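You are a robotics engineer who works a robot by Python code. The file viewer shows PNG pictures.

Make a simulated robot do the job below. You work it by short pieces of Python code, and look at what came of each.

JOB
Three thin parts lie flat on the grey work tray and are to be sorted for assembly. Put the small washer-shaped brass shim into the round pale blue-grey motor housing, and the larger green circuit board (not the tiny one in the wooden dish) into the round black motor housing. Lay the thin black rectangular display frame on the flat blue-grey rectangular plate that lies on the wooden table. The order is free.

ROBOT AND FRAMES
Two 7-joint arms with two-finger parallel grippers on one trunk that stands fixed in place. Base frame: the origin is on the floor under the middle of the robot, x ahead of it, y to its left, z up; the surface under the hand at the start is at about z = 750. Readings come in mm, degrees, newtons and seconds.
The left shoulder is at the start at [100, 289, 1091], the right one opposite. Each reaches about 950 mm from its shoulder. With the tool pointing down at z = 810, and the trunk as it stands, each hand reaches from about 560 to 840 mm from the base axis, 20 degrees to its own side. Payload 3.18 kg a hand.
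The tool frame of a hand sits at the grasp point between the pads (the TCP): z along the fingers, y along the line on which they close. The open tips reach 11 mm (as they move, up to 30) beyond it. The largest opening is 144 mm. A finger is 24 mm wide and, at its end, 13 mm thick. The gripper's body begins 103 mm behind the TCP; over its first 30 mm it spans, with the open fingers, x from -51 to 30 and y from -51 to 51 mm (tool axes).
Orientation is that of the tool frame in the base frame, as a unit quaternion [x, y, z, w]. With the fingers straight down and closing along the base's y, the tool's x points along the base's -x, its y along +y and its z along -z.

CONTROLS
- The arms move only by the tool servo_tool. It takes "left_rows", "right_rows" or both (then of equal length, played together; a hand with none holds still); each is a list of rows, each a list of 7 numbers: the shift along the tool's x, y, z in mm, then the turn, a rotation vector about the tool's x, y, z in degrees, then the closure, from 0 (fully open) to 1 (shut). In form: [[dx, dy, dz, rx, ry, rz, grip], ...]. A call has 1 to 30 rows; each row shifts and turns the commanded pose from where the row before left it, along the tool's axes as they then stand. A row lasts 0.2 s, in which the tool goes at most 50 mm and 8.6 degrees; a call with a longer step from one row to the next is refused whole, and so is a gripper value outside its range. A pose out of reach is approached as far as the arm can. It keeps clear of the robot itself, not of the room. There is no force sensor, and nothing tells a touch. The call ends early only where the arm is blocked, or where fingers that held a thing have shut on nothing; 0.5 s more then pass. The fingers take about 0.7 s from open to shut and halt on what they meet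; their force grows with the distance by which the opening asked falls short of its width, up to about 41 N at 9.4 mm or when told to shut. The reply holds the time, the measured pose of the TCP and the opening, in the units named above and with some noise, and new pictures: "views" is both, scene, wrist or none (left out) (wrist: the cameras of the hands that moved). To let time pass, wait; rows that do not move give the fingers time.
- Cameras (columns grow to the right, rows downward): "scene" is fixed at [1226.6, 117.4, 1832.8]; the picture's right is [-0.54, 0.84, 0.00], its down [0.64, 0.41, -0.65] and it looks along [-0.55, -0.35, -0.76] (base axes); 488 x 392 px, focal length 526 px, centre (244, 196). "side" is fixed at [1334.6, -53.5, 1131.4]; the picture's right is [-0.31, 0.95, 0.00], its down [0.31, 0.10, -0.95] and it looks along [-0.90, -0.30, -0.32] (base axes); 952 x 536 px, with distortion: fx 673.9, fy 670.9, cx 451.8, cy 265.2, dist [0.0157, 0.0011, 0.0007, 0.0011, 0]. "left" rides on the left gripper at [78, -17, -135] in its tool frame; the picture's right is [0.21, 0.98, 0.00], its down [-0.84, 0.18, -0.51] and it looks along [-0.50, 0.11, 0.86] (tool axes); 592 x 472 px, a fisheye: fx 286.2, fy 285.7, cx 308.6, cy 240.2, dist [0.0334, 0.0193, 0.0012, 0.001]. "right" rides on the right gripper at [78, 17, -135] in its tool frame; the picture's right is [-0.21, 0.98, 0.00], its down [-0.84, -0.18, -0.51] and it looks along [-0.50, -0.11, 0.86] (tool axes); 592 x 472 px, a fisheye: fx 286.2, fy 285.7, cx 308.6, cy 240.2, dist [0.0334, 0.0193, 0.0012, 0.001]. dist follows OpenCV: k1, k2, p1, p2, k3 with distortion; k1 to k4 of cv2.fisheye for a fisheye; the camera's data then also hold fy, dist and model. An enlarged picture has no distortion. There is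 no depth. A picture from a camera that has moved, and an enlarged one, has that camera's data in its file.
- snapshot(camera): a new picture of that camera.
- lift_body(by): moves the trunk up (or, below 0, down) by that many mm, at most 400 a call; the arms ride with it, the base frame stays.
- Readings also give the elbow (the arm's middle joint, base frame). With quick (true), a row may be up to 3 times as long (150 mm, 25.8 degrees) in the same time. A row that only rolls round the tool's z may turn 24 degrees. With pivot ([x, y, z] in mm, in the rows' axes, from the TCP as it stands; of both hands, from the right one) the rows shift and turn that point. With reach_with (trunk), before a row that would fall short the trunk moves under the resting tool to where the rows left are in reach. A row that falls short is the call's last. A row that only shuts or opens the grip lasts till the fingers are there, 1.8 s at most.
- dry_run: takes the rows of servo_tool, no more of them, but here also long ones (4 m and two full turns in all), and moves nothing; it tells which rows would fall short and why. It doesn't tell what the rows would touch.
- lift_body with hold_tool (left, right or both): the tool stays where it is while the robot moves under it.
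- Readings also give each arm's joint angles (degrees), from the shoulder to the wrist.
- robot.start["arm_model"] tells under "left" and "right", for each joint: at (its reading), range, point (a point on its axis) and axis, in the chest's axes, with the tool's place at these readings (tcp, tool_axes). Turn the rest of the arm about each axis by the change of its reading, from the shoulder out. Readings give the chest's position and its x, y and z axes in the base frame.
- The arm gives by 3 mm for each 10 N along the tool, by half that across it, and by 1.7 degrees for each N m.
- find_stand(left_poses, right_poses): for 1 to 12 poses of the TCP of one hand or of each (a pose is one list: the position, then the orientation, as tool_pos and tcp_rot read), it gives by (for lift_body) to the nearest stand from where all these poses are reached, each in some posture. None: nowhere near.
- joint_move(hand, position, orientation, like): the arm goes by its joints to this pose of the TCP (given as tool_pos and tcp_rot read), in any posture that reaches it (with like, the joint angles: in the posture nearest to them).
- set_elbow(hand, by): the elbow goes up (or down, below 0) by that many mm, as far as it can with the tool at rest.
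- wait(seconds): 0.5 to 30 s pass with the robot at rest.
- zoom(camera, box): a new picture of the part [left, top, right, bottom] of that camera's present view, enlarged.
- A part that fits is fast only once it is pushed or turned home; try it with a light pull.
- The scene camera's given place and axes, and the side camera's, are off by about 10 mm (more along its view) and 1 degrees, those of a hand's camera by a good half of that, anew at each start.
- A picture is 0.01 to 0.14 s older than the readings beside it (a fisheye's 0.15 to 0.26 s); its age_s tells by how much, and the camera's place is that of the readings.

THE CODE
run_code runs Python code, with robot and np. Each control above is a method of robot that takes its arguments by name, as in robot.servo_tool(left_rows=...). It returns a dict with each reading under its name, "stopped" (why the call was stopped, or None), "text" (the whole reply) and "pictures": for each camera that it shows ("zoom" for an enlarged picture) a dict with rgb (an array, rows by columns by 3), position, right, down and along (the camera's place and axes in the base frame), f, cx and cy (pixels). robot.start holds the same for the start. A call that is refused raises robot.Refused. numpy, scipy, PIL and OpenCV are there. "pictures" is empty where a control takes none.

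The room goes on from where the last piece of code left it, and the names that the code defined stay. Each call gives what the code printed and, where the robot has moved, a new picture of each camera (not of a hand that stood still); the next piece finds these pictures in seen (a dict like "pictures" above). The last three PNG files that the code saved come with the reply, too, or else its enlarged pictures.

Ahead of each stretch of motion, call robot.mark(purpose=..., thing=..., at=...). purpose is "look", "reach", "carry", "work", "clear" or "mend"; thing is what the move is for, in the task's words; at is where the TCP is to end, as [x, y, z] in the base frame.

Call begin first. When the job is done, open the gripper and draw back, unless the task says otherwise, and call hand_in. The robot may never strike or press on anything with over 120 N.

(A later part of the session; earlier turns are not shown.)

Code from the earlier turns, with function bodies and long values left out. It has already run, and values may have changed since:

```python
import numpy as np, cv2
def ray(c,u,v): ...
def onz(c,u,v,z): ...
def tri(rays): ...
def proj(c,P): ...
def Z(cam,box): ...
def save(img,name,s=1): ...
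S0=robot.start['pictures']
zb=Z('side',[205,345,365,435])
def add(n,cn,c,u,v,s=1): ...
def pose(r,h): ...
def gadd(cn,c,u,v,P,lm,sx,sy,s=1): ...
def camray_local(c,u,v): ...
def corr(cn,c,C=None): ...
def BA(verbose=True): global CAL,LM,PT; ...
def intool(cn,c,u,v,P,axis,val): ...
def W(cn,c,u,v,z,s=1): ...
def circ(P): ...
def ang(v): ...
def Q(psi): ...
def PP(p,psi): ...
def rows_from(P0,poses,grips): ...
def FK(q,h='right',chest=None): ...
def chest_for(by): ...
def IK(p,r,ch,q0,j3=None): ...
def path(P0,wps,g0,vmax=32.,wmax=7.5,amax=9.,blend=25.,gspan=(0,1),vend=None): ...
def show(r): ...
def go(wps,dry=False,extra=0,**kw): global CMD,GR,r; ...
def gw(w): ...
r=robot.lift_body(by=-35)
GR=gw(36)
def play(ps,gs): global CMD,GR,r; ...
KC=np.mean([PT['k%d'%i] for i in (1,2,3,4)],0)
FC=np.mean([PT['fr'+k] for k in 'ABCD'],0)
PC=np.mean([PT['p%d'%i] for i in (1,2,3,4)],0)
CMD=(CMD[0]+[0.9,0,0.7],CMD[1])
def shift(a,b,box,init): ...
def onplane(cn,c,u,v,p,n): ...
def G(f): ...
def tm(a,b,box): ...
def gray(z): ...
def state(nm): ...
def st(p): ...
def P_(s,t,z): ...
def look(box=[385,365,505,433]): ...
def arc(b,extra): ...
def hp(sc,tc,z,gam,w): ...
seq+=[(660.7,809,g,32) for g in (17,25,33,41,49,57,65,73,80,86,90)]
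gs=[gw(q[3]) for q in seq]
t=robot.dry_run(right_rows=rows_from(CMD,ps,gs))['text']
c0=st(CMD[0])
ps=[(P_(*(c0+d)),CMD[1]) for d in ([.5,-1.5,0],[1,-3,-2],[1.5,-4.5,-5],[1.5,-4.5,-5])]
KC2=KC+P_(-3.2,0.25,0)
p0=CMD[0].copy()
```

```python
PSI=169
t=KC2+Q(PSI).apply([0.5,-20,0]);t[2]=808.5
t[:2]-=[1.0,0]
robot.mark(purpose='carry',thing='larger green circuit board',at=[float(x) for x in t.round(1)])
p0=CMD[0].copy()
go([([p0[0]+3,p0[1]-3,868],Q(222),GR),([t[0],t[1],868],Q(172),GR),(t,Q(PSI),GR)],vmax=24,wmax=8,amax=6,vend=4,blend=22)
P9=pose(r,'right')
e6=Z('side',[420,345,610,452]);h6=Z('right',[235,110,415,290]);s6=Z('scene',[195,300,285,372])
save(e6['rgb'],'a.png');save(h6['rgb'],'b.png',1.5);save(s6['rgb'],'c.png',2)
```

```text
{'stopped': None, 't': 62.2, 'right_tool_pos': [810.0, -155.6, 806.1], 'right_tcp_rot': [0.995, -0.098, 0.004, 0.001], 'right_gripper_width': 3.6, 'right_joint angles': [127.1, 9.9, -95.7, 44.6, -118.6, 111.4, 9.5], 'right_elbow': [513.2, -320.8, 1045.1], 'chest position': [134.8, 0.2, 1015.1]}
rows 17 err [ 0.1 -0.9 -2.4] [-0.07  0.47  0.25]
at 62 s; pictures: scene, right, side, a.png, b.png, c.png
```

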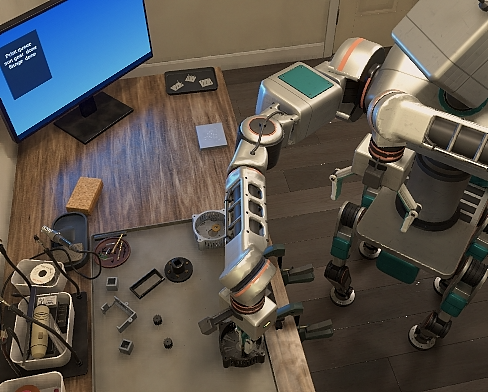

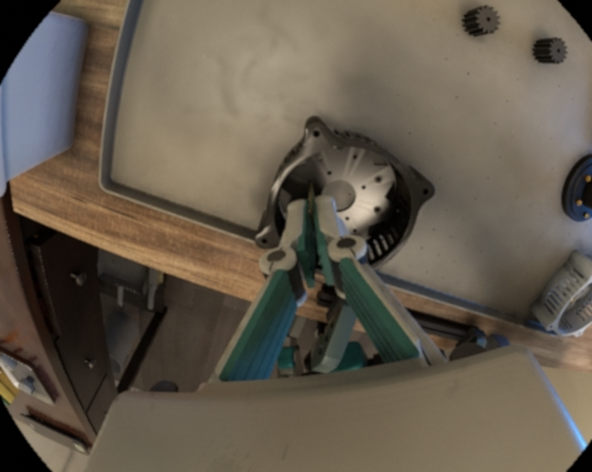

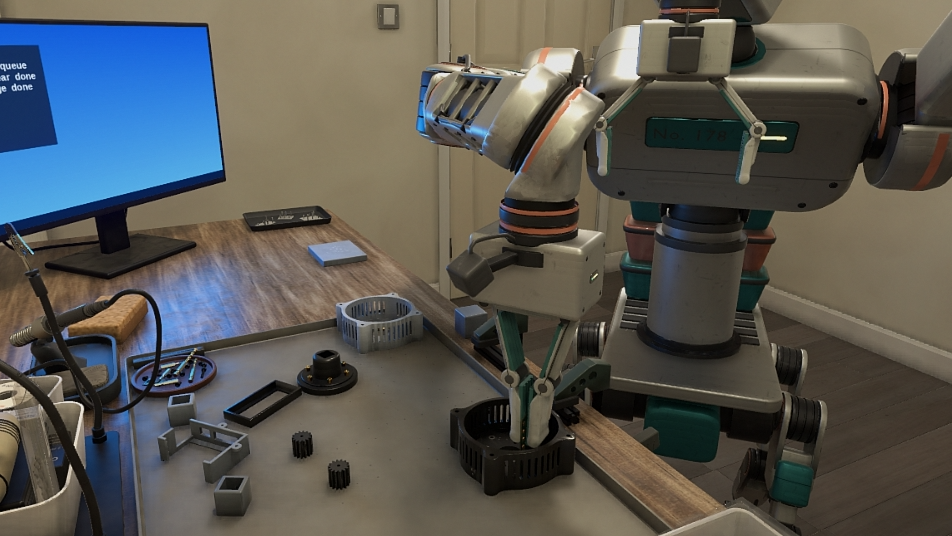

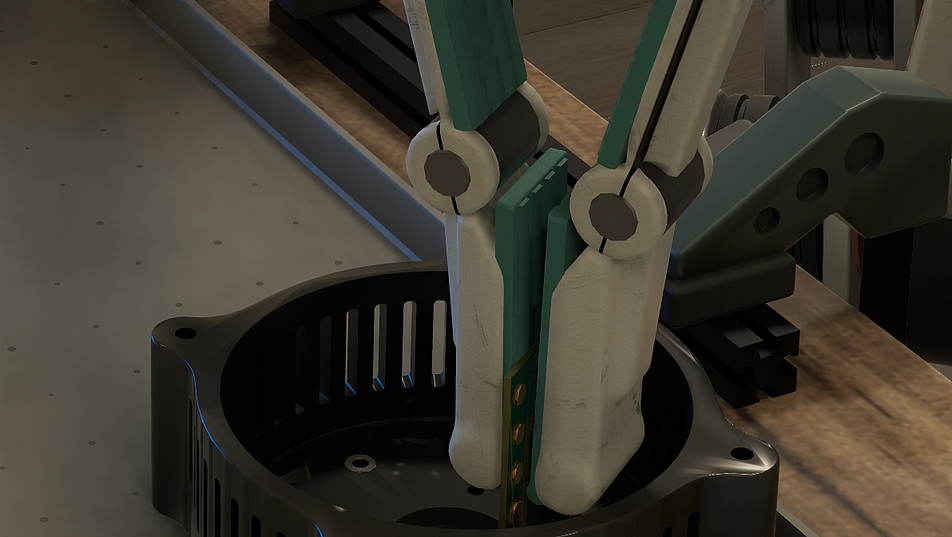

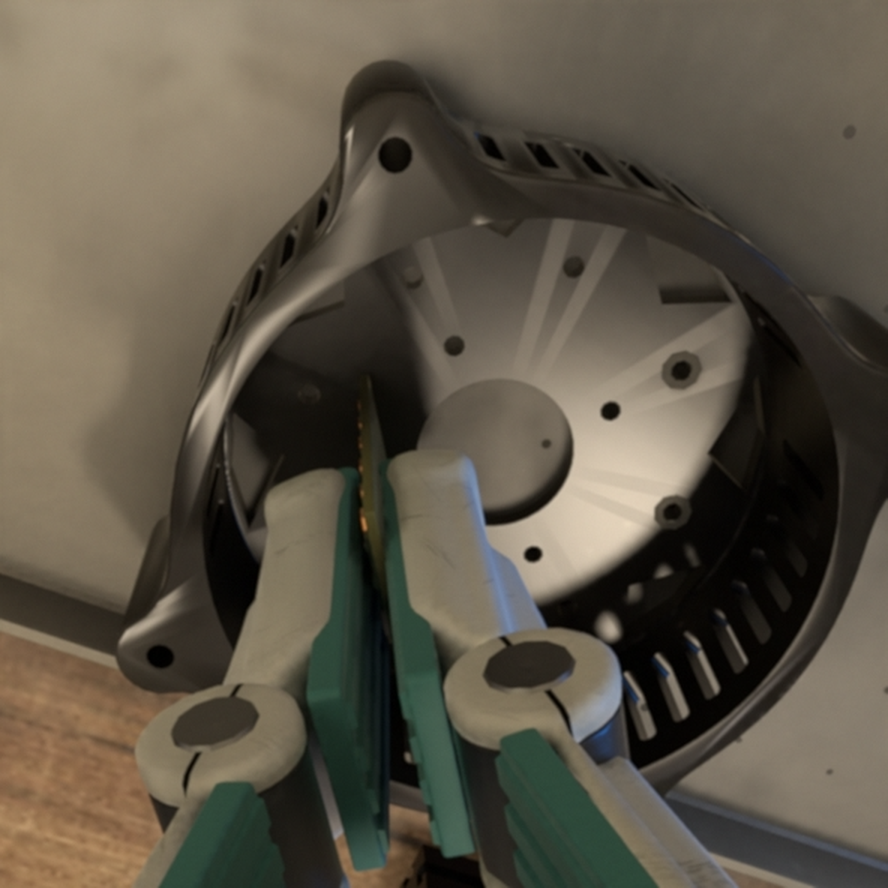

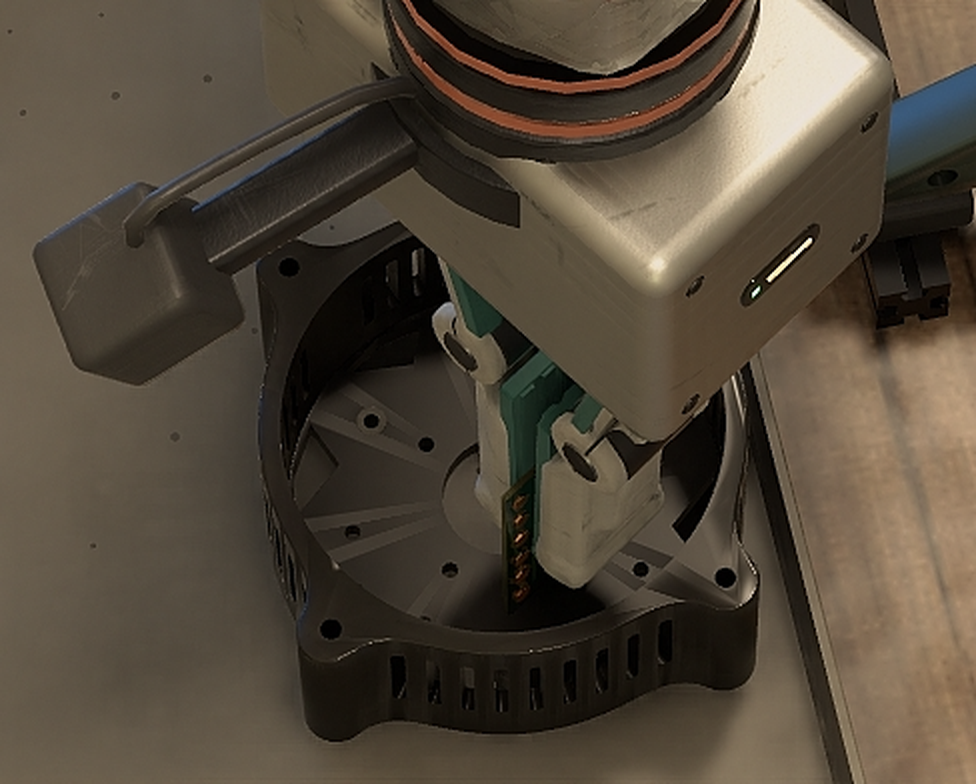

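```python
def hq(p): return (Q(PSI).inv().apply(p-np.r_[KC2[:2],0])*[1,1,-1]).round(1)
for a,b in [((447,173),(459,350)),((612,217),(580,462)),((507,374),(504,490))]:
    p,e=tri([ray(corr('side',e6),*a),ray(corr('scene',s6),b[0]/2,b[1]/2)]);print(hq(p),np.round(e,2))
print('housing centre',hq((W('scene',s6,289,267,791.05,2)+W('scene',s6,725,578,791.05,2))/2),'foot',hq(W('scene',s6,510,614,758.1,2)))
```

```text
[ 13.2  -3.  843.3] [0.19 0.19]
[ 13.4 -34.3 843.3] [0.04 0.04]
[ 15.6 -16.6 808.6] [0.26 0.26]
housing centre [-1.000e-01  0.000e+00  7.911e+02] foot [ 16.7 -18.1 758.1]
at 62 s; pictures: none, as the robot has not moved
```

```python
p0=CMD[0].copy();Rr=CMD[1]
seq=[(0,.7,12.5),(0.3,.8,12.5),(3.6,.8,18),(8.2,.8,23),(14.6,.8,23),(21.6,.8,23),(27.6,.8,23),(31,.8,23),(32.3,.8,23)]
ps=[(p0+Rr.apply([0,y,z]),Rr) for y,z,w in seq]
robot.mark(purpose='carry',thing='larger green circuit board',at=[float(x) for x in ps[-1][0].round(1)])
play(ps,[gw(q[2]) for q in seq])
e6=Z('side',[420,345,610,452]);h6=Z('right',[215,110,395,290]);s6=Z('scene',[195,300,285,372])
save(e6['rgb'],'a.png');save(h6['rgb'],'b.png',1.5);save(s6['rgb'],'c.png',2)
```

```text
{'stopped': None, 't': 64.8, 'right_tool_pos': [804.6, -187.6, 807.0], 'right_tcp_rot': [0.995, -0.098, 0.004, 0.001], 'right_gripper_width': 23.3, 'right_joint angles': [126.1, 15.3, -93.3, 50.4, -121.5, 112.4, 9.4], 'right_elbow': [511.4, -354.0, 1043.1], 'chest position': [135.3, -0.9, 1015.3]}
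rows 9 err [ 0.8 -1.2 -0.7] [-0.07  0.47  0.25]
at 65 s; pictures: scene, right, side, a.png, b.png, c.png
```

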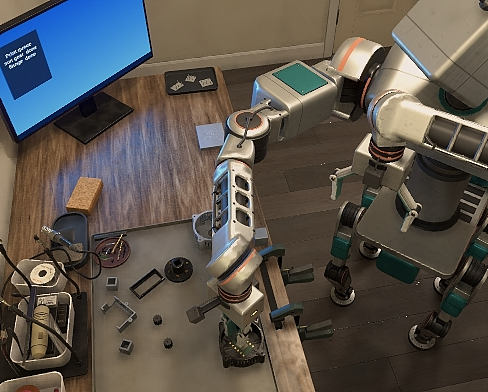

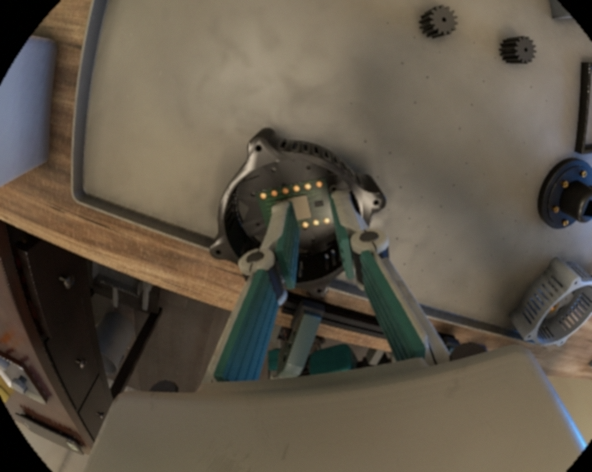

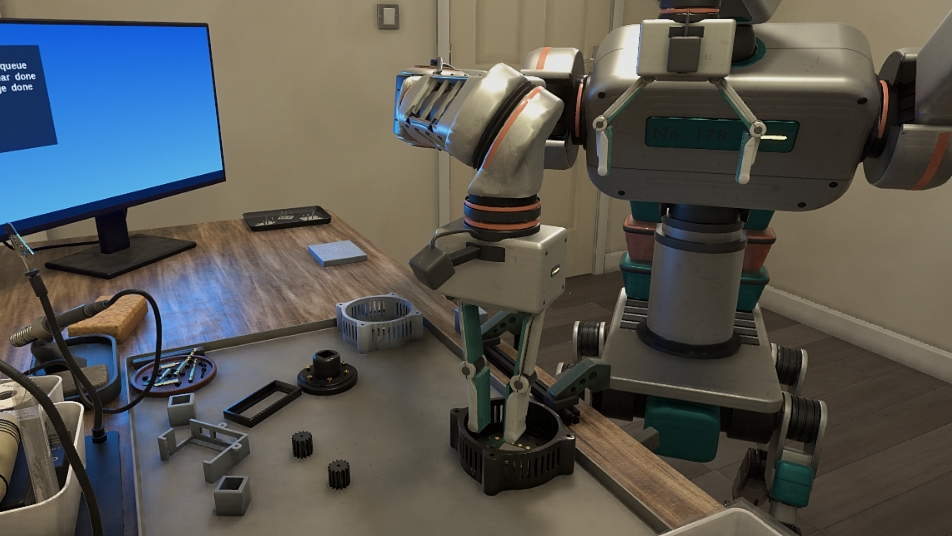

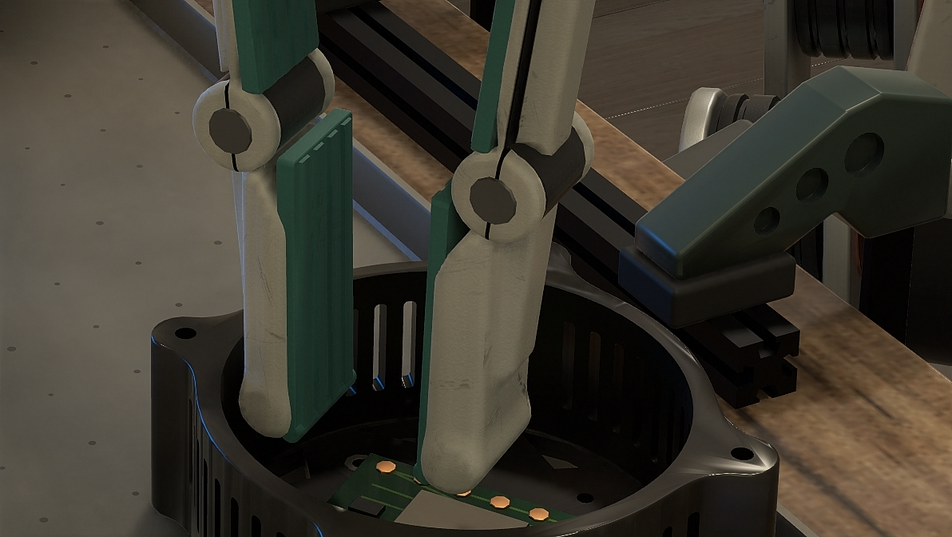

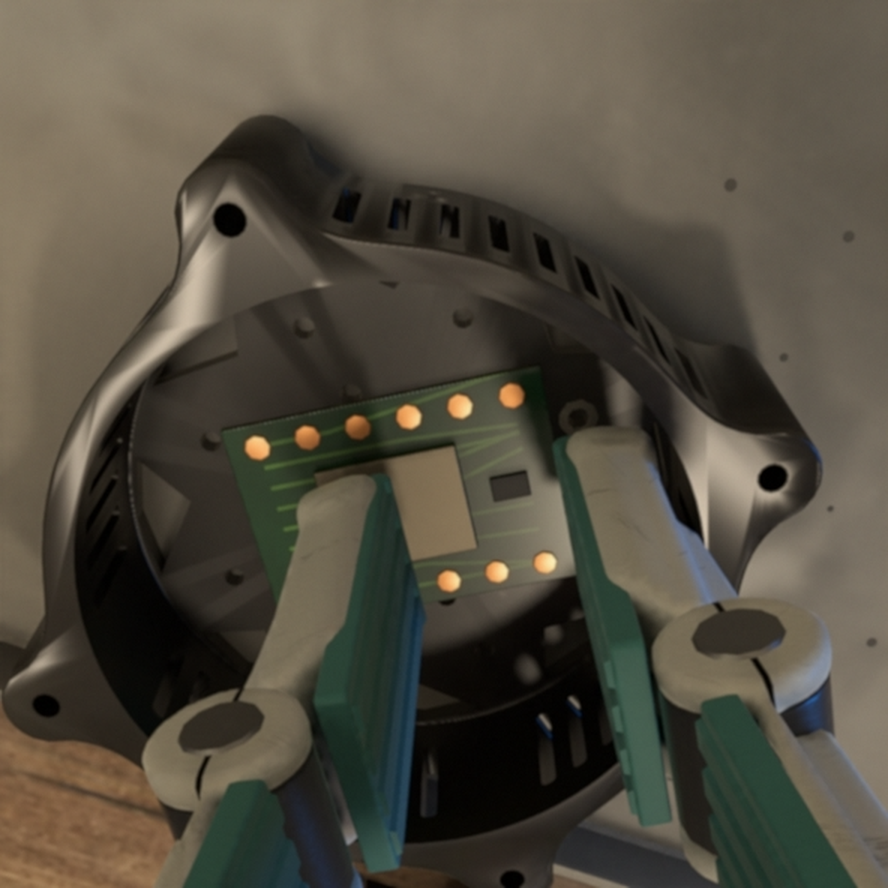

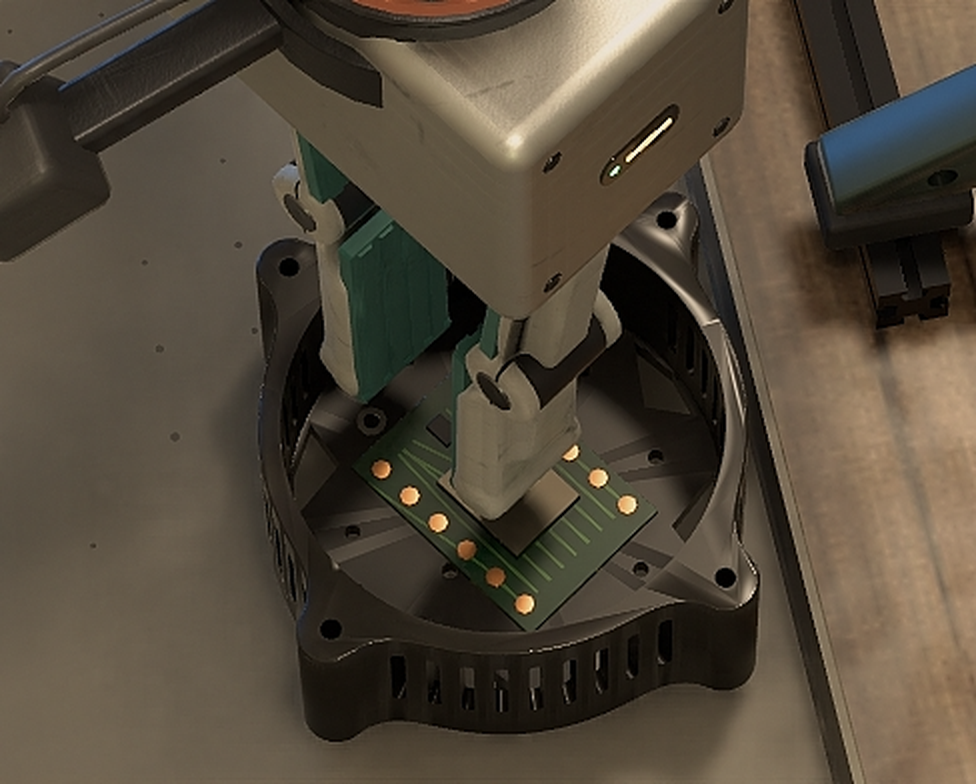

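```python
zb2=Z('side',[205,345,365,435])
d=shift(gray(zb),gray(zb2),(80,200,560,505),(18,-3));print(d)
FC2=np.mean([W('side',zb2,*(np.array(uv)+d),763.45) for uv in [(403,209),(556,257),(250,452),(91,394)]],0);print(FC2,FC+P_(-3.2,.25,0))
wp=[([CMD[0][0],CMD[0][1],850],169),([FC2[0],FC2[1],850],169),([FC2[0],FC2[1],785.5],169),([FC2[0],FC2[1],855],169),([PC[0],PC[1],855],225),([PC[0],PC[1],793],225),([PC[0],PC[1],900],225)]
print(robot.dry_run(right_rows=rows_from(CMD,[(p,Q(a)) for p,a in wp],[.7]*len(wp)))['text'])
print('dish',W('scene',S0['scene'],110,252,760).round(),'sponge',W('scene',S0['scene'],84,195,780).round())
```

```text
[18.45 -3.59]
[ 799.80132904 -443.61337324  763.45      ] [ 799.9462509  -443.41613578  763.44246774]
every row is in reach
dish [ 782. -578.  760.] sponge [ 693. -749.  780.]
at 65 s; pictures: scene, side, 313_zoom.png
```

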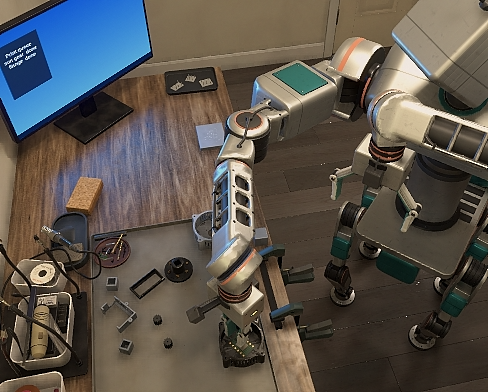

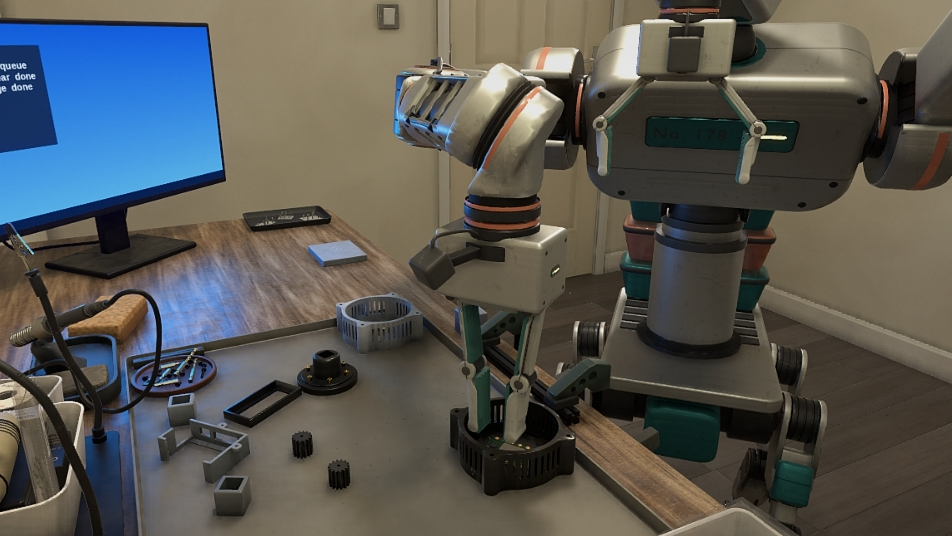

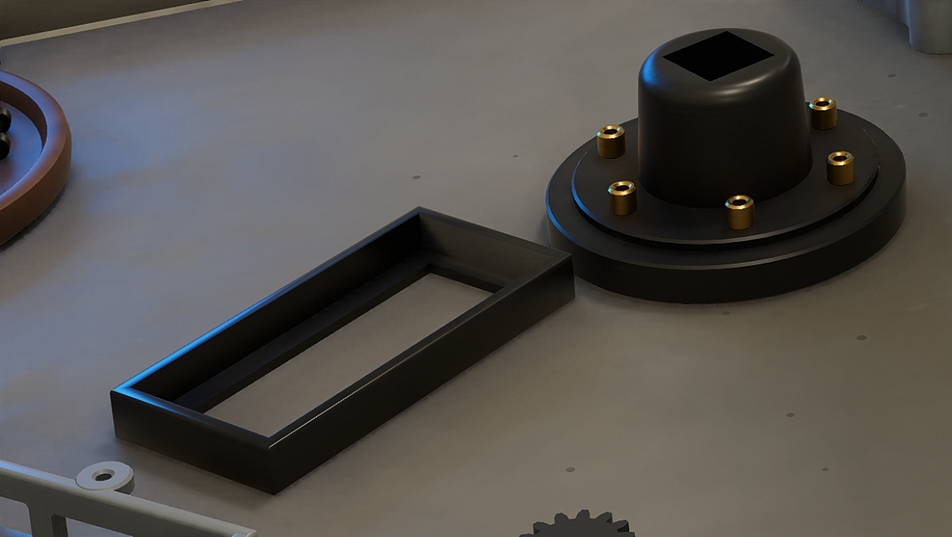

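```python
cab=[tri([ray(corr('scene',S0['scene']),*a),ray(corr('side',S0['side']),*b)]) for a,b in [((101,266),(161,335)),((92,252),(140,292))]];print(cab)
if all(p[1]<-530 for p,e in cab):
    p0=CMD[0].copy()
    t=np.array([FC2[0]-.6,FC2[1]+.3,785.7])
    robot.mark(purpose='reach',thing='black display frame',at=[float(x) for x in t.round(1)])
    go([([p0[0],p0[1]+2,858],Q(169),GR),([t[0],t[1],848],Q(169.3),gw(52)),(t,Q(169.3),gw(52))],vmax=36,amax=7,vend=4,blend=26)
    P10=pose(r,'right')
    e6=Z('side',[185,330,365,432]);h6=Z('right',[235,125,405,295])
    save(e6['rgb'],'a.png');save(h6['rgb'],'b.png',1.5)
```

```text
[(array([ 859.44299305, -507.94654556,  854.59359215]), [0.7378871508225618, 0.7378871508224634]), (array([ 860.37336906, -522.34804137,  897.61825707]), [1.9156536653131342, 1.9156536653134628])]
at 65 s; pictures: none, as the robot has not moved
```

```python
c1=Z('side',[0,260,290,424]);c2=Z('scene',[25,212,125,292]);c3=Z('side',[430,210,620,320]);c4=Z('scene',[175,285,265,357])
save(np.vstack([c1['rgb'],c3['rgb']]),'a.png');save(np.hstack([c2['rgb'],c4['rgb']]),'b.png',2)
```

```text
at 65 s; pictures: a.png, b.png
```

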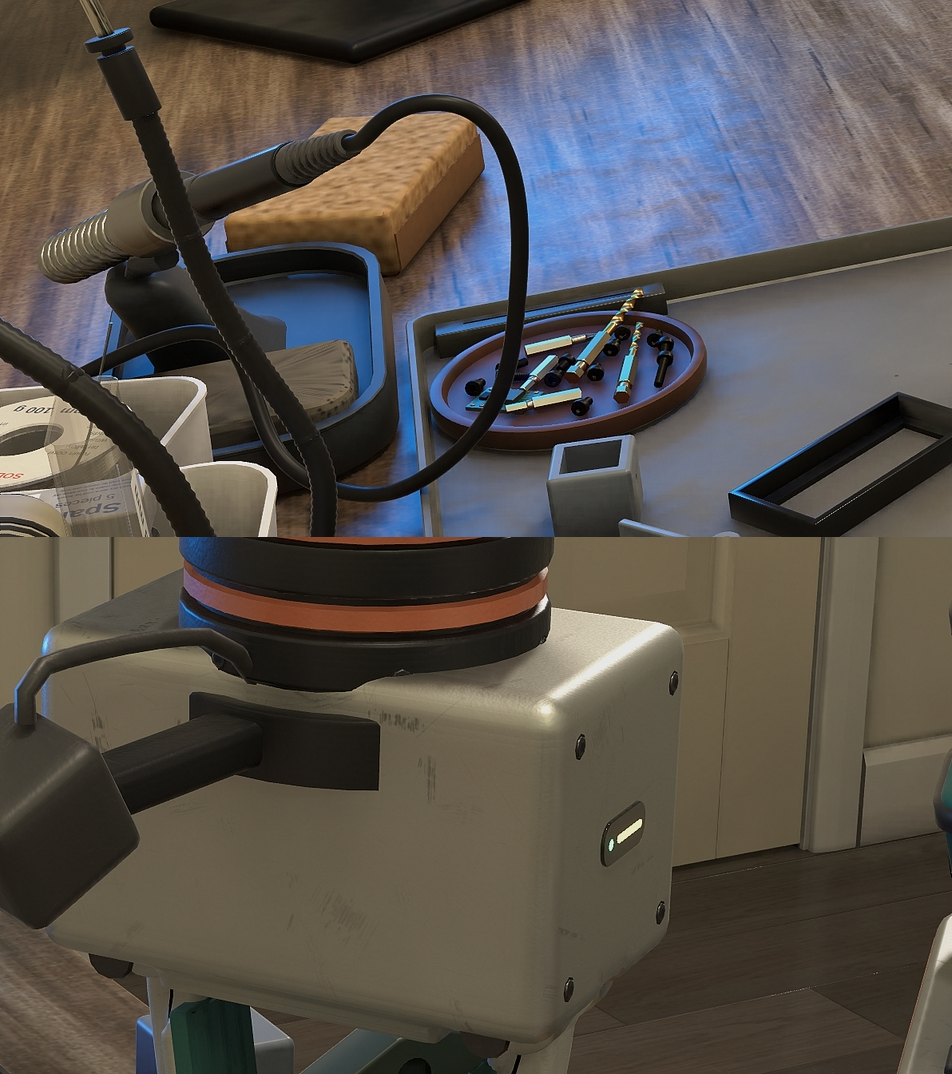

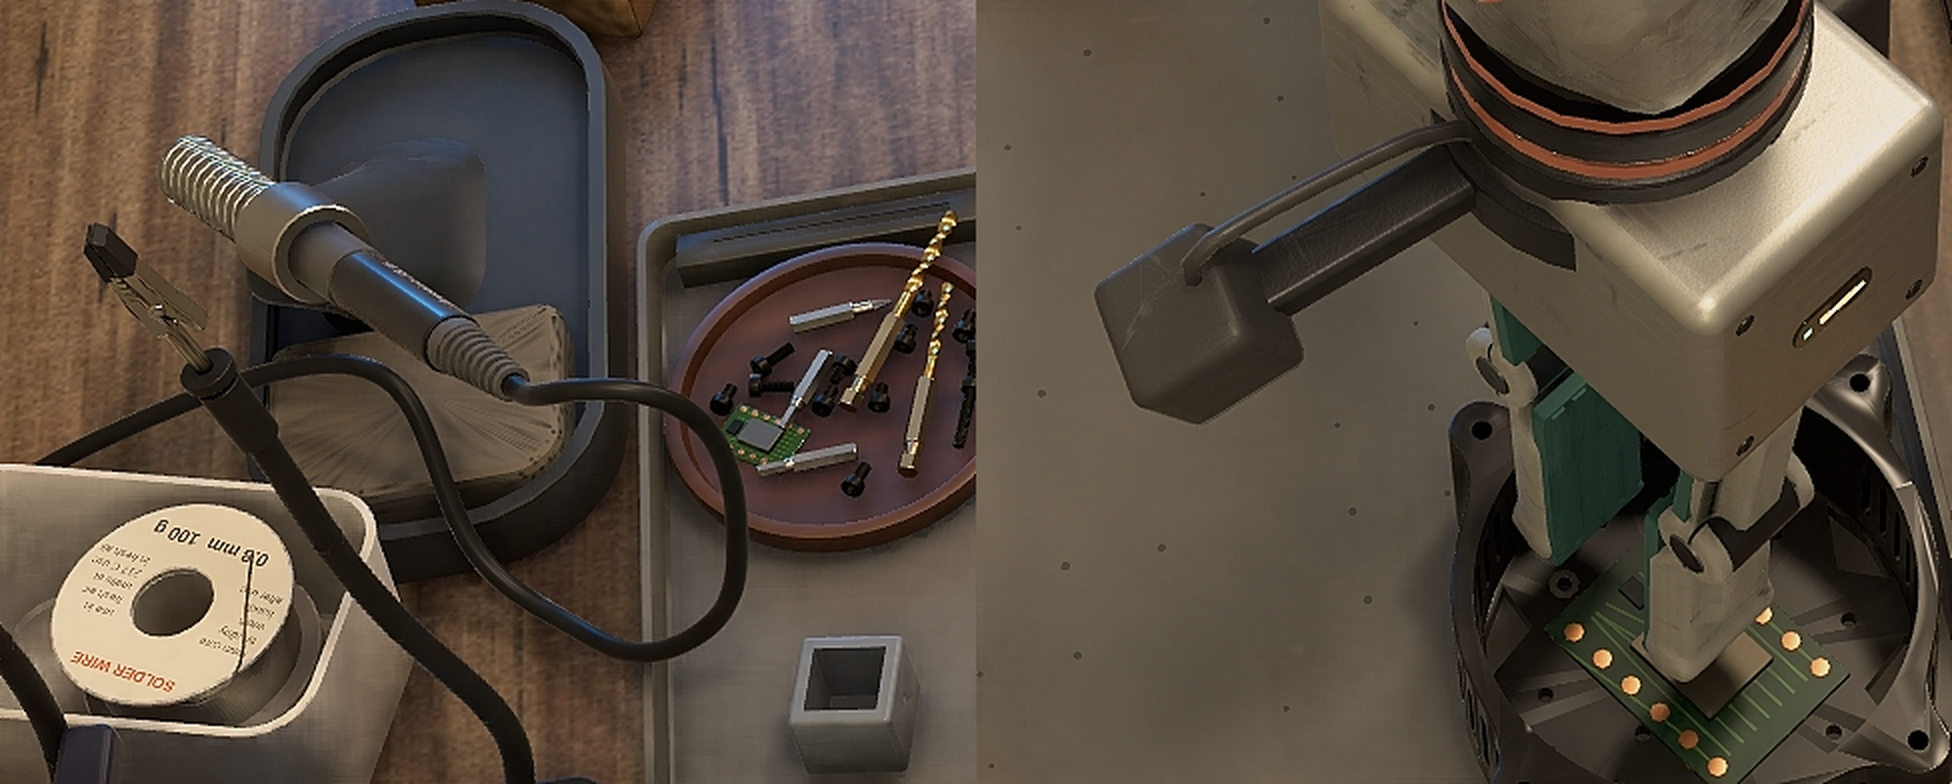

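```python
from scipy.interpolate import splprep,splev
sc=np.array([(515,388),(560,392),(620,390),(680,405),(720,450),(737,520),(735,590),(690,640),(630,650),(550,615),(480,555)])/2
dense=np.array(splev(np.linspace(0,1,300),splprep(sc.T,s=0)[0])).T
cc1,cc2=corr('side',c1),corr('scene',c2)
rr=[ray(cc2,*q) for q in dense]
tg=np.array([FC2[0],FC2[1],784.5])
for uv in [(352,143),(390,112),(440,101),(490,125),(515,200),(518,290),(500,400),(450,465),(380,494)]:
    ra=ray(cc1,*uv);res=[tri([ra,q]) for q in rr];e=np.array([x[1][0] for x in res])
    idx=[i for i in range(len(e)) if e[i]<.7 and e[i]<=e[max(i-1,0):i+2].min()]
    print(uv,[(res[i][0].round(),Q(169.3).inv().apply(res[i][0]-tg).round()) for i in idx])
```

```text
(352, 143) [(array([ 871., -555.,  886.]), array([  91.,   97., -101.])), (array([ 915., -508.,  909.]), array([ 125.,   42., -125.]))]
(390, 112) [(array([ 872., -539.,  898.]), array([  88.,   80., -113.])), (array([ 921., -487.,  923.]), array([ 127.,   20., -138.]))]
(440, 101) [(array([ 865., -527.,  900.]), array([  79.,   70., -116.])), (array([ 923., -468.,  929.]), array([ 126.,    1., -144.]))]
(490, 125) [(array([ 856., -519.,  890.]), array([  69.,   63., -106.])), (array([ 916., -460.,  920.]), array([ 117.,   -5., -136.]))]
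(515, 200) [(array([ 850., -519.,  864.]), array([ 64.,  65., -79.])), (array([ 898., -473.,  890.]), array([ 102.,   11., -105.]))]
(518, 290) [(array([ 850., -524.,  833.]), array([ 64.,  69., -49.])), (array([ 875., -499.,  849.]), array([ 85.,  40., -64.]))]
(500, 400) [(array([ 833., -555.,  781.]), array([ 53., 103.,   3.])), (array([ 856., -532.,  797.]), array([ 71.,  77., -12.]))]
(450, 465) [(array([ 793., -623.,  722.]), array([ 26., 178.,  63.])), (array([ 863., -548.,  775.]), array([82., 91.,  9.]))]
(380, 494) [(array([ 787., -665.,  699.]), array([ 29., 220.,  86.])), (array([ 869., -573.,  763.]), array([ 92., 115.,  21.]))]
at 65 s; pictures: none, as the robot has not moved
```

```python
p0=CMD[0].copy()
t=np.array([FC2[0]-.6,FC2[1]+.3,785.7])
robot.mark(purpose='reach',thing='black display frame',at=[float(x) for x in t.round(1)])
go([([p0[0],p0[1]+2,858],Q(169),GR),([t[0],t[1],848],Q(169.3),gw(52)),(t,Q(169.3),gw(52))],vmax=36,amax=7,vend=4,blend=26)
P10=pose(r,'right')
e6=Z('side',[185,330,365,432]);h6=Z('right',[235,125,405,295])
save(e6['rgb'],'a.png');save(h6['rgb'],'b.png',1.5)
```

```text
{'stopped': None, 't': 68.5, 'right_tool_pos': [798.3, -444.0, 784.5], 'right_tcp_rot': [0.995, -0.098, 0.003, -0.001], 'right_gripper_width': 51.6, 'right_joint angles': [126.2, 37.0, -98.1, 49.1, -118.4, 108.7, -12.0], 'right_elbow': [461.3, -481.7, 1032.5], 'chest position': [135.5, -1.0, 1015.3]}
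rows 17 err [-0.9 -0.7 -1.2] [0.15 0.33 0.55]
at 68 s; pictures: scene, right, side, a.png, b.png
```

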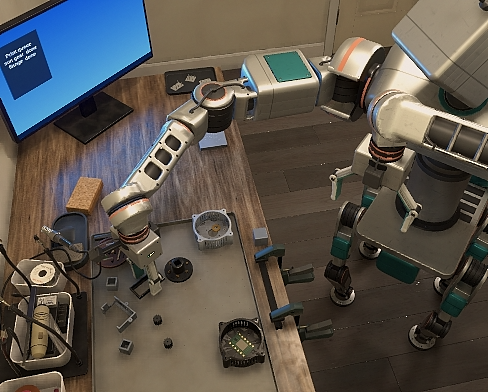

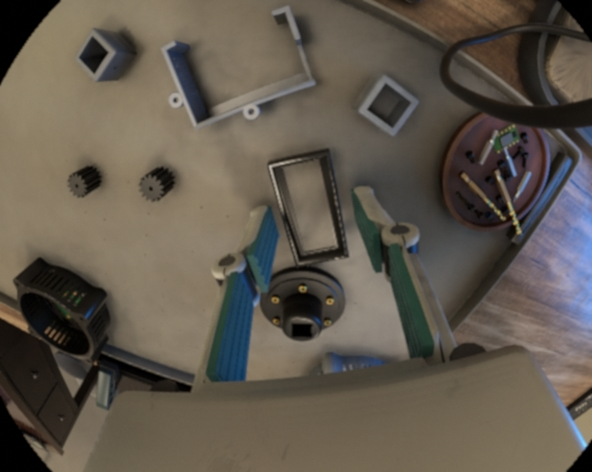

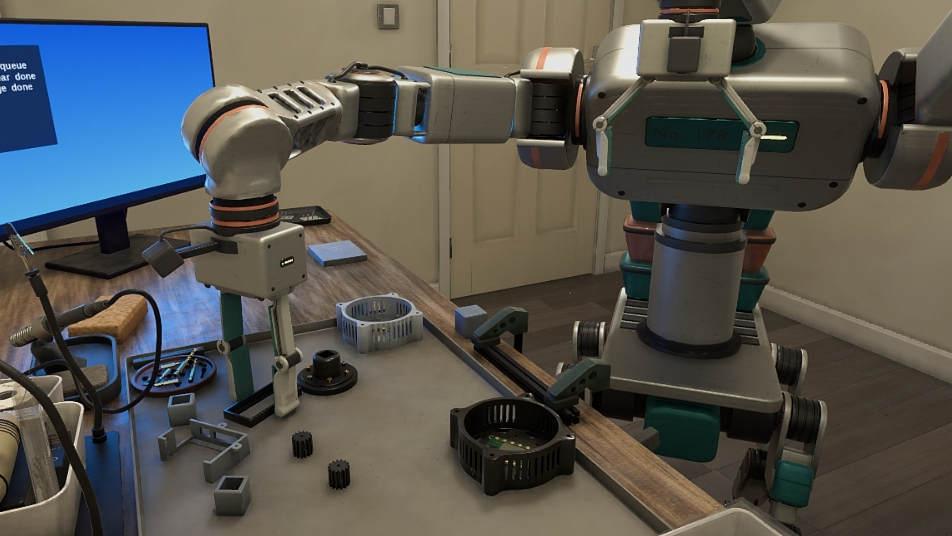

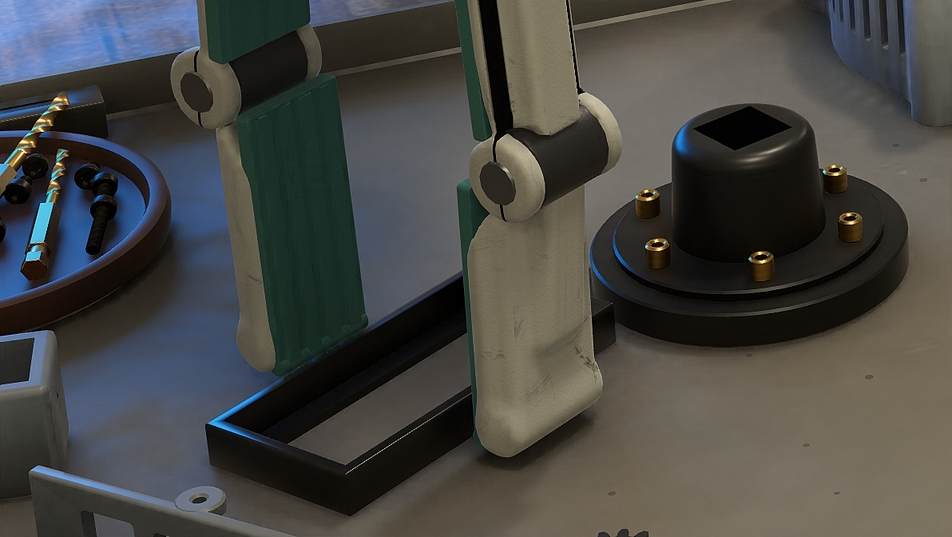

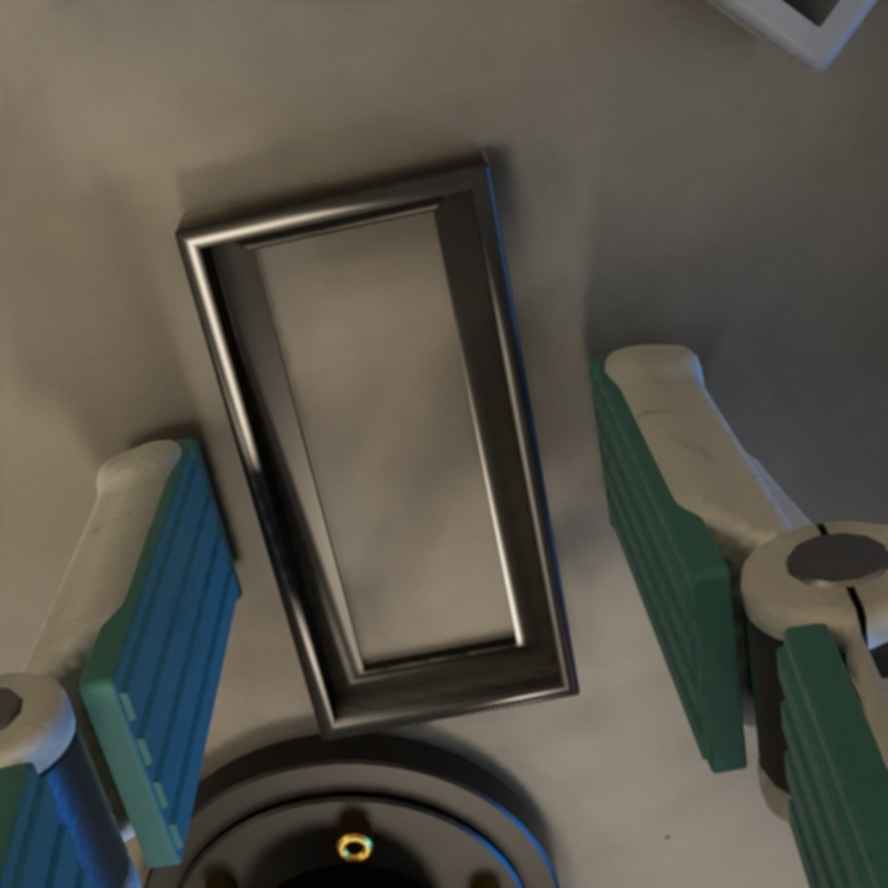

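```python
p0=CMD[0]+CMD[1].apply([0,-1.8,0])
play([(p0,CMD[1])]*2,[gw(42),gw(33)])
if r['right_gripper_width']>34:
    robot.mark(purpose='carry',thing='black display frame',at=[306.8,-616.8,792.8])
    mid=np.r_[p0[:2]+(PC[:2]-p0[:2])*.72,850]
    go([([p0[0],p0[1],852],Q(169.3),GR),(mid,Q(210),GR)],vmax=36,amax=7,vend=8,blend=30)
```

```text
{'stopped': None, 't': 69.2, 'right_tool_pos': [798.6, -443.9, 785.2], 'right_tcp_rot': [0.995, -0.098, 0.003, -0.001], 'right_gripper_width': 38.0, 'right_joint angles': [126.2, 36.7, -98.1, 48.7, -118.3, 108.7, -12.0], 'right_elbow': [462.5, -479.1, 1033.6], 'chest position': [135.4, -1.0, 1015.3]}
rows 2 err [-0.9 -2.4 -0.5] [0.15 0.33 0.55]
{'stopped': None, 't': 73.1, 'right_tool_pos': [442.4, -566.6, 847.6], 'right_tcp_rot': [0.967, 0.255, -0.001, 0.002], 'right_gripper_width': 38.0, 'right_joint angles': [146.2, 98.3, -97.3, 118.6, -137.2, 138.4, -60.9], 'right_elbow': [135.9, -651.5, 992.3], 'chest position': [135.4, -1.0, 1015.3]}
rows 18 err [-2.4  1.2 -2.4] [-0.19 -0.17  0.45]
at 73 s; pictures: scene, right, side
```

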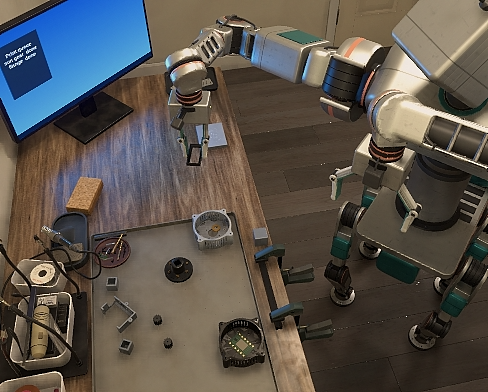

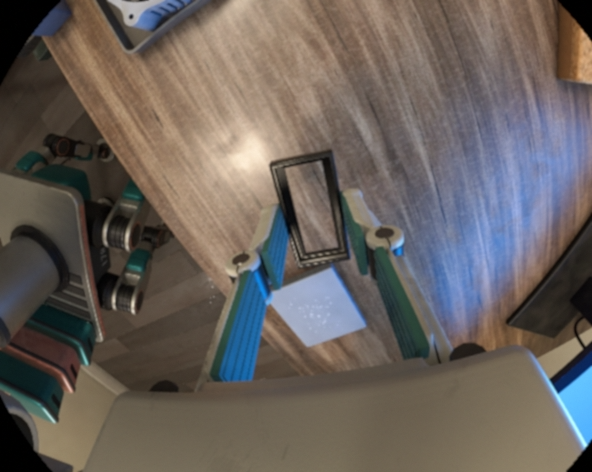

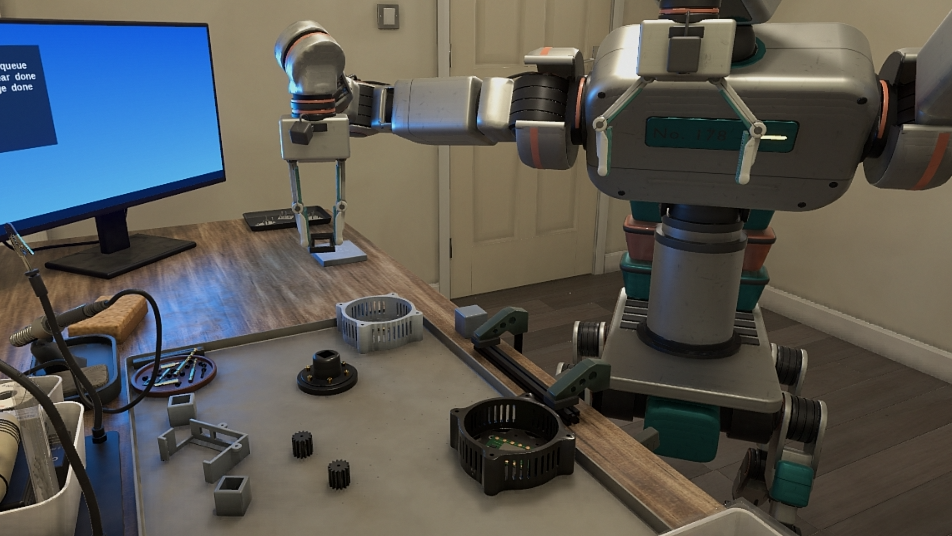

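```python
t=np.array([PC[0]+1.5,PC[1]-1.2,794.6])
go([([t[0],t[1],830],Q(225.4),GR),(t,Q(225.4),GR)],vmax=30,amax=8,vend=3,blend=24)
P11=pose(r,'right')
e6=Z('side',[270,200,410,279]);h6=Z('right',[225,115,405,295]);s6=Z('scene',[175,100,250,160])
save(e6['rgb'],'a.png');save(h6['rgb'],'b.png',1.5);save(s6['rgb'],'c.png',2)
```

```text
{'stopped': None, 't': 76.2, 'right_tool_pos': [306.4, -616.1, 793.4], 'right_tcp_rot': [0.923, 0.384, 0.002, -0.001], 'right_gripper_width': 38.0, 'right_joint angles': [133.2, 124.5, -89.0, 128.1, -135.3, 129.7, -88.2], 'right_elbow': [-23.5, -602.4, 965.0], 'chest position': [136.6, 0.5, 1012.8]}
rows 14 err [-1.9  1.9 -1.2] [0.02 0.26 0.22]
at 76 s; pictures: scene, right, side, a.png, b.png, c.png
```

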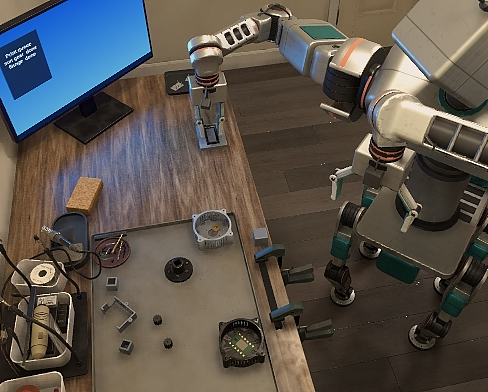

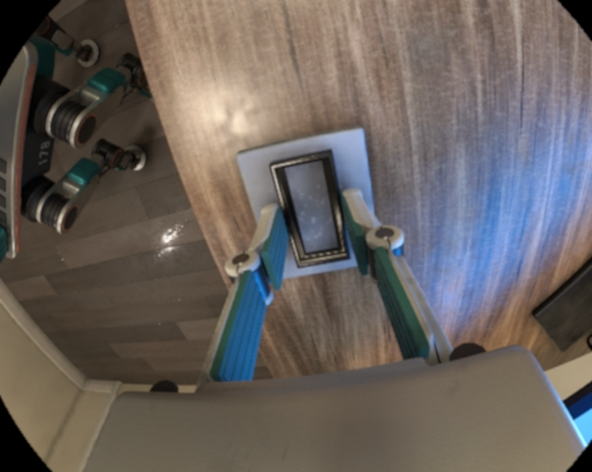

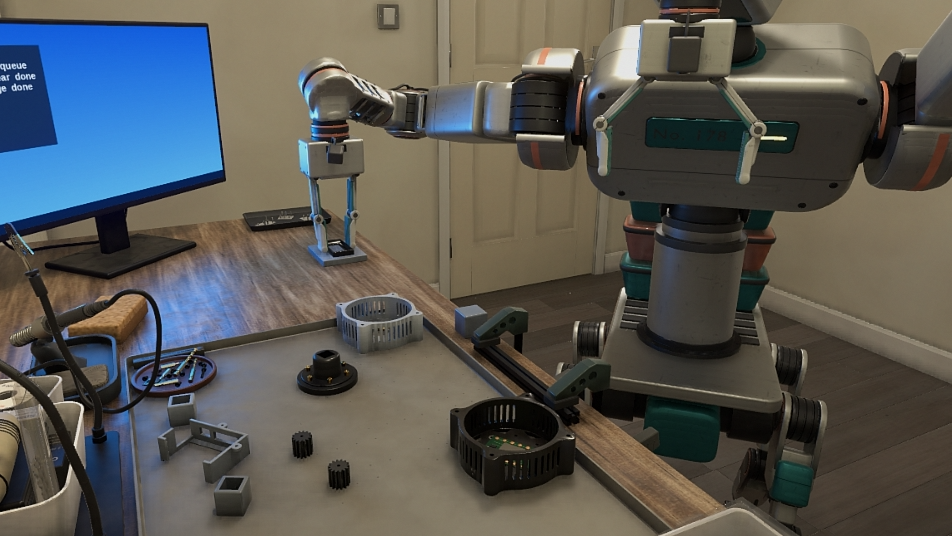

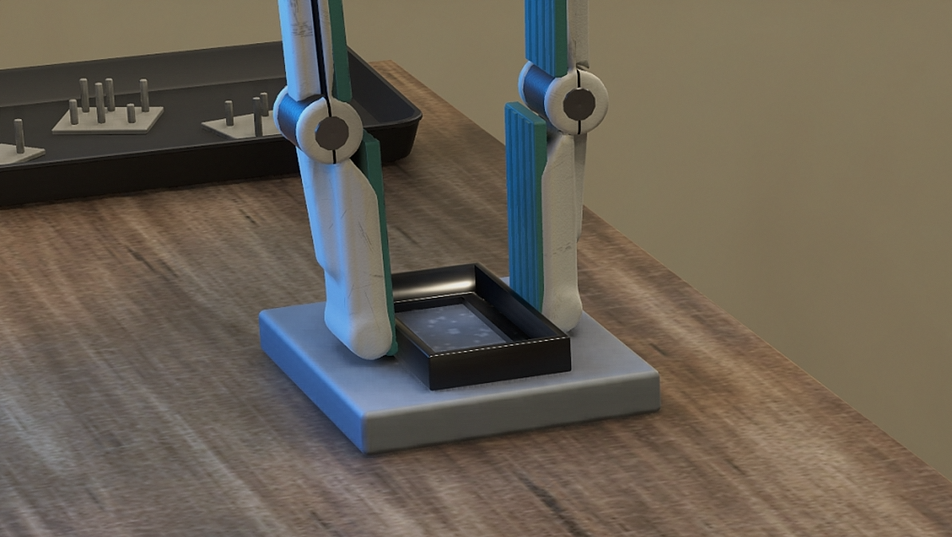

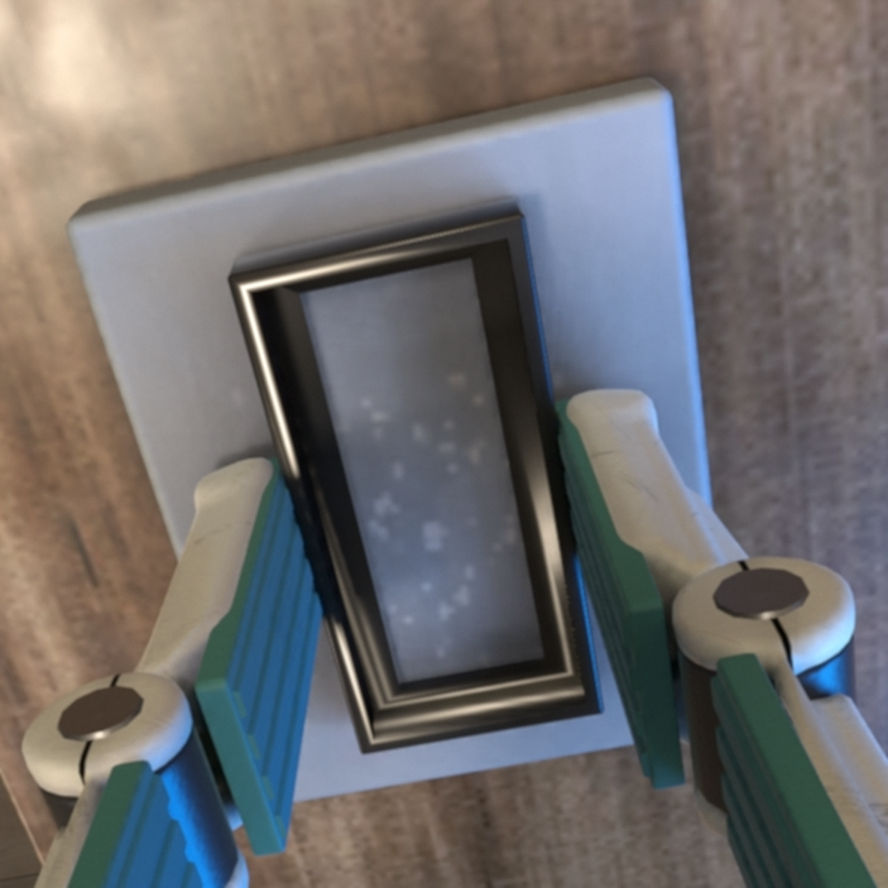

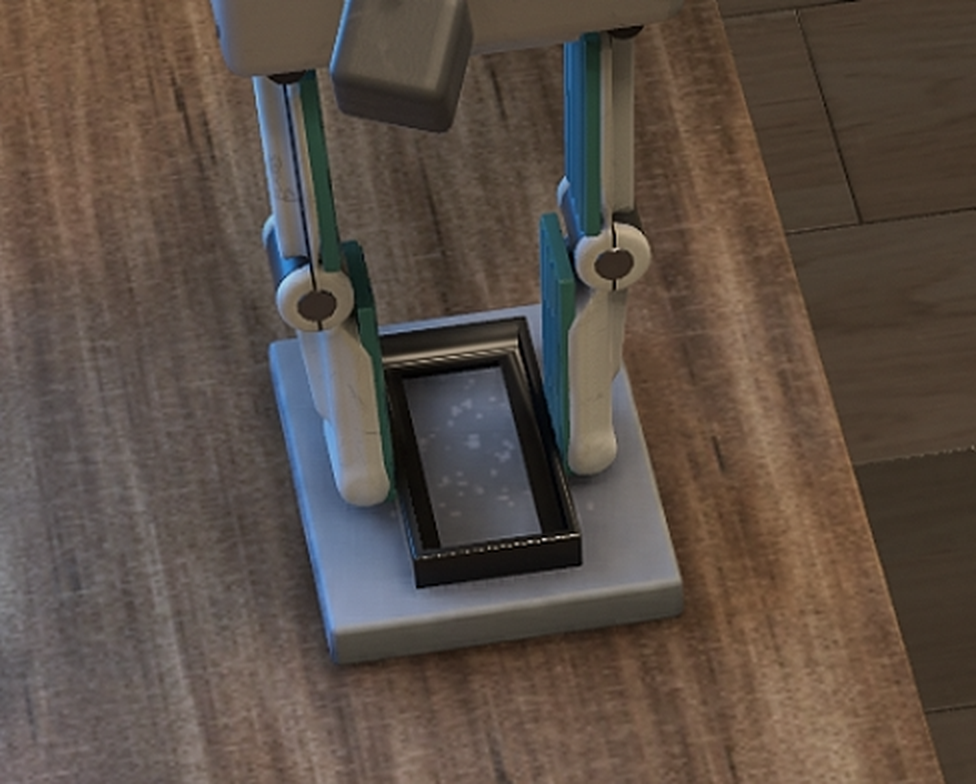

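```python
zz=[tri([ray(corr('side',e6),*a),ray(corr('scene',s6),b[0]/2,b[1]/2)])[0][2] for a,b in [((430,390),(417,588)),((571,371),(582,565))]];print(zz)
gap=float(np.clip(np.mean(zz)-762.4,0,2.5))
p0=CMD[0]-[0,0,gap]
robot.mark(purpose='clear',thing='black display frame',at=[float(p0[0].round(1)),float(p0[1].round(1)),900.])
play([(p0,CMD[1])]*2,[GR,gw(52)]) if gap>.5 else play([CMD],[gw(52)])
go([([p0[0],p0[1],900],CMD[1],gw(110))],vmax=30,amax=7)
f1=Z('scene',[175,105,250,165]);f2=Z('scene',[175,197,255,261]);f3=Z('scene',[200,310,280,374])
save(np.hstack([f1['rgb'],f2['rgb'],f3['rgb']]),'a.png',1.3)
save(Z('side',[270,200,410,279])['rgb'],'b.png')
```

```text
[np.float64(763.0349366759519), np.float64(762.6332593971637)]
{'stopped': None, 't': 76.7, 'right_tool_pos': [306.7, -615.4, 791.3], 'right_tcp_rot': [0.923, 0.384, 0.002, -0.001], 'right_gripper_width': 51.9, 'right_joint angles': [133.4, 124.5, -89.3, 128.1, -135.4, 129.6, -88.2], 'right_elbow': [-18.8, -607.2, 962.5], 'chest position': [136.8, 0.3, 1012.6]}
rows 1 err [-1.6  2.6 -3.3] [0.02 0.26 0.22]
{'stopped': None, 't': 79.0, 'right_tool_pos': [306.4, -615.3, 897.2], 'right_tcp_rot': [0.923, 0.384, 0.003, 0.0], 'right_gripper_width': 111.3, 'right_joint angles': [116.9, 121.5, -62.4, 123.4, -128.2, 139.9, -94.0], 'right_elbow': [-13.1, -615.4, 1029.9], 'chest position': [136.8, 0.2, 1012.9]}
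rows 8 err [-1.9  2.7 -2.8] [-0.13  0.32  0.22]
at 79 s; pictures: scene, right, side, a.png, b.png
```

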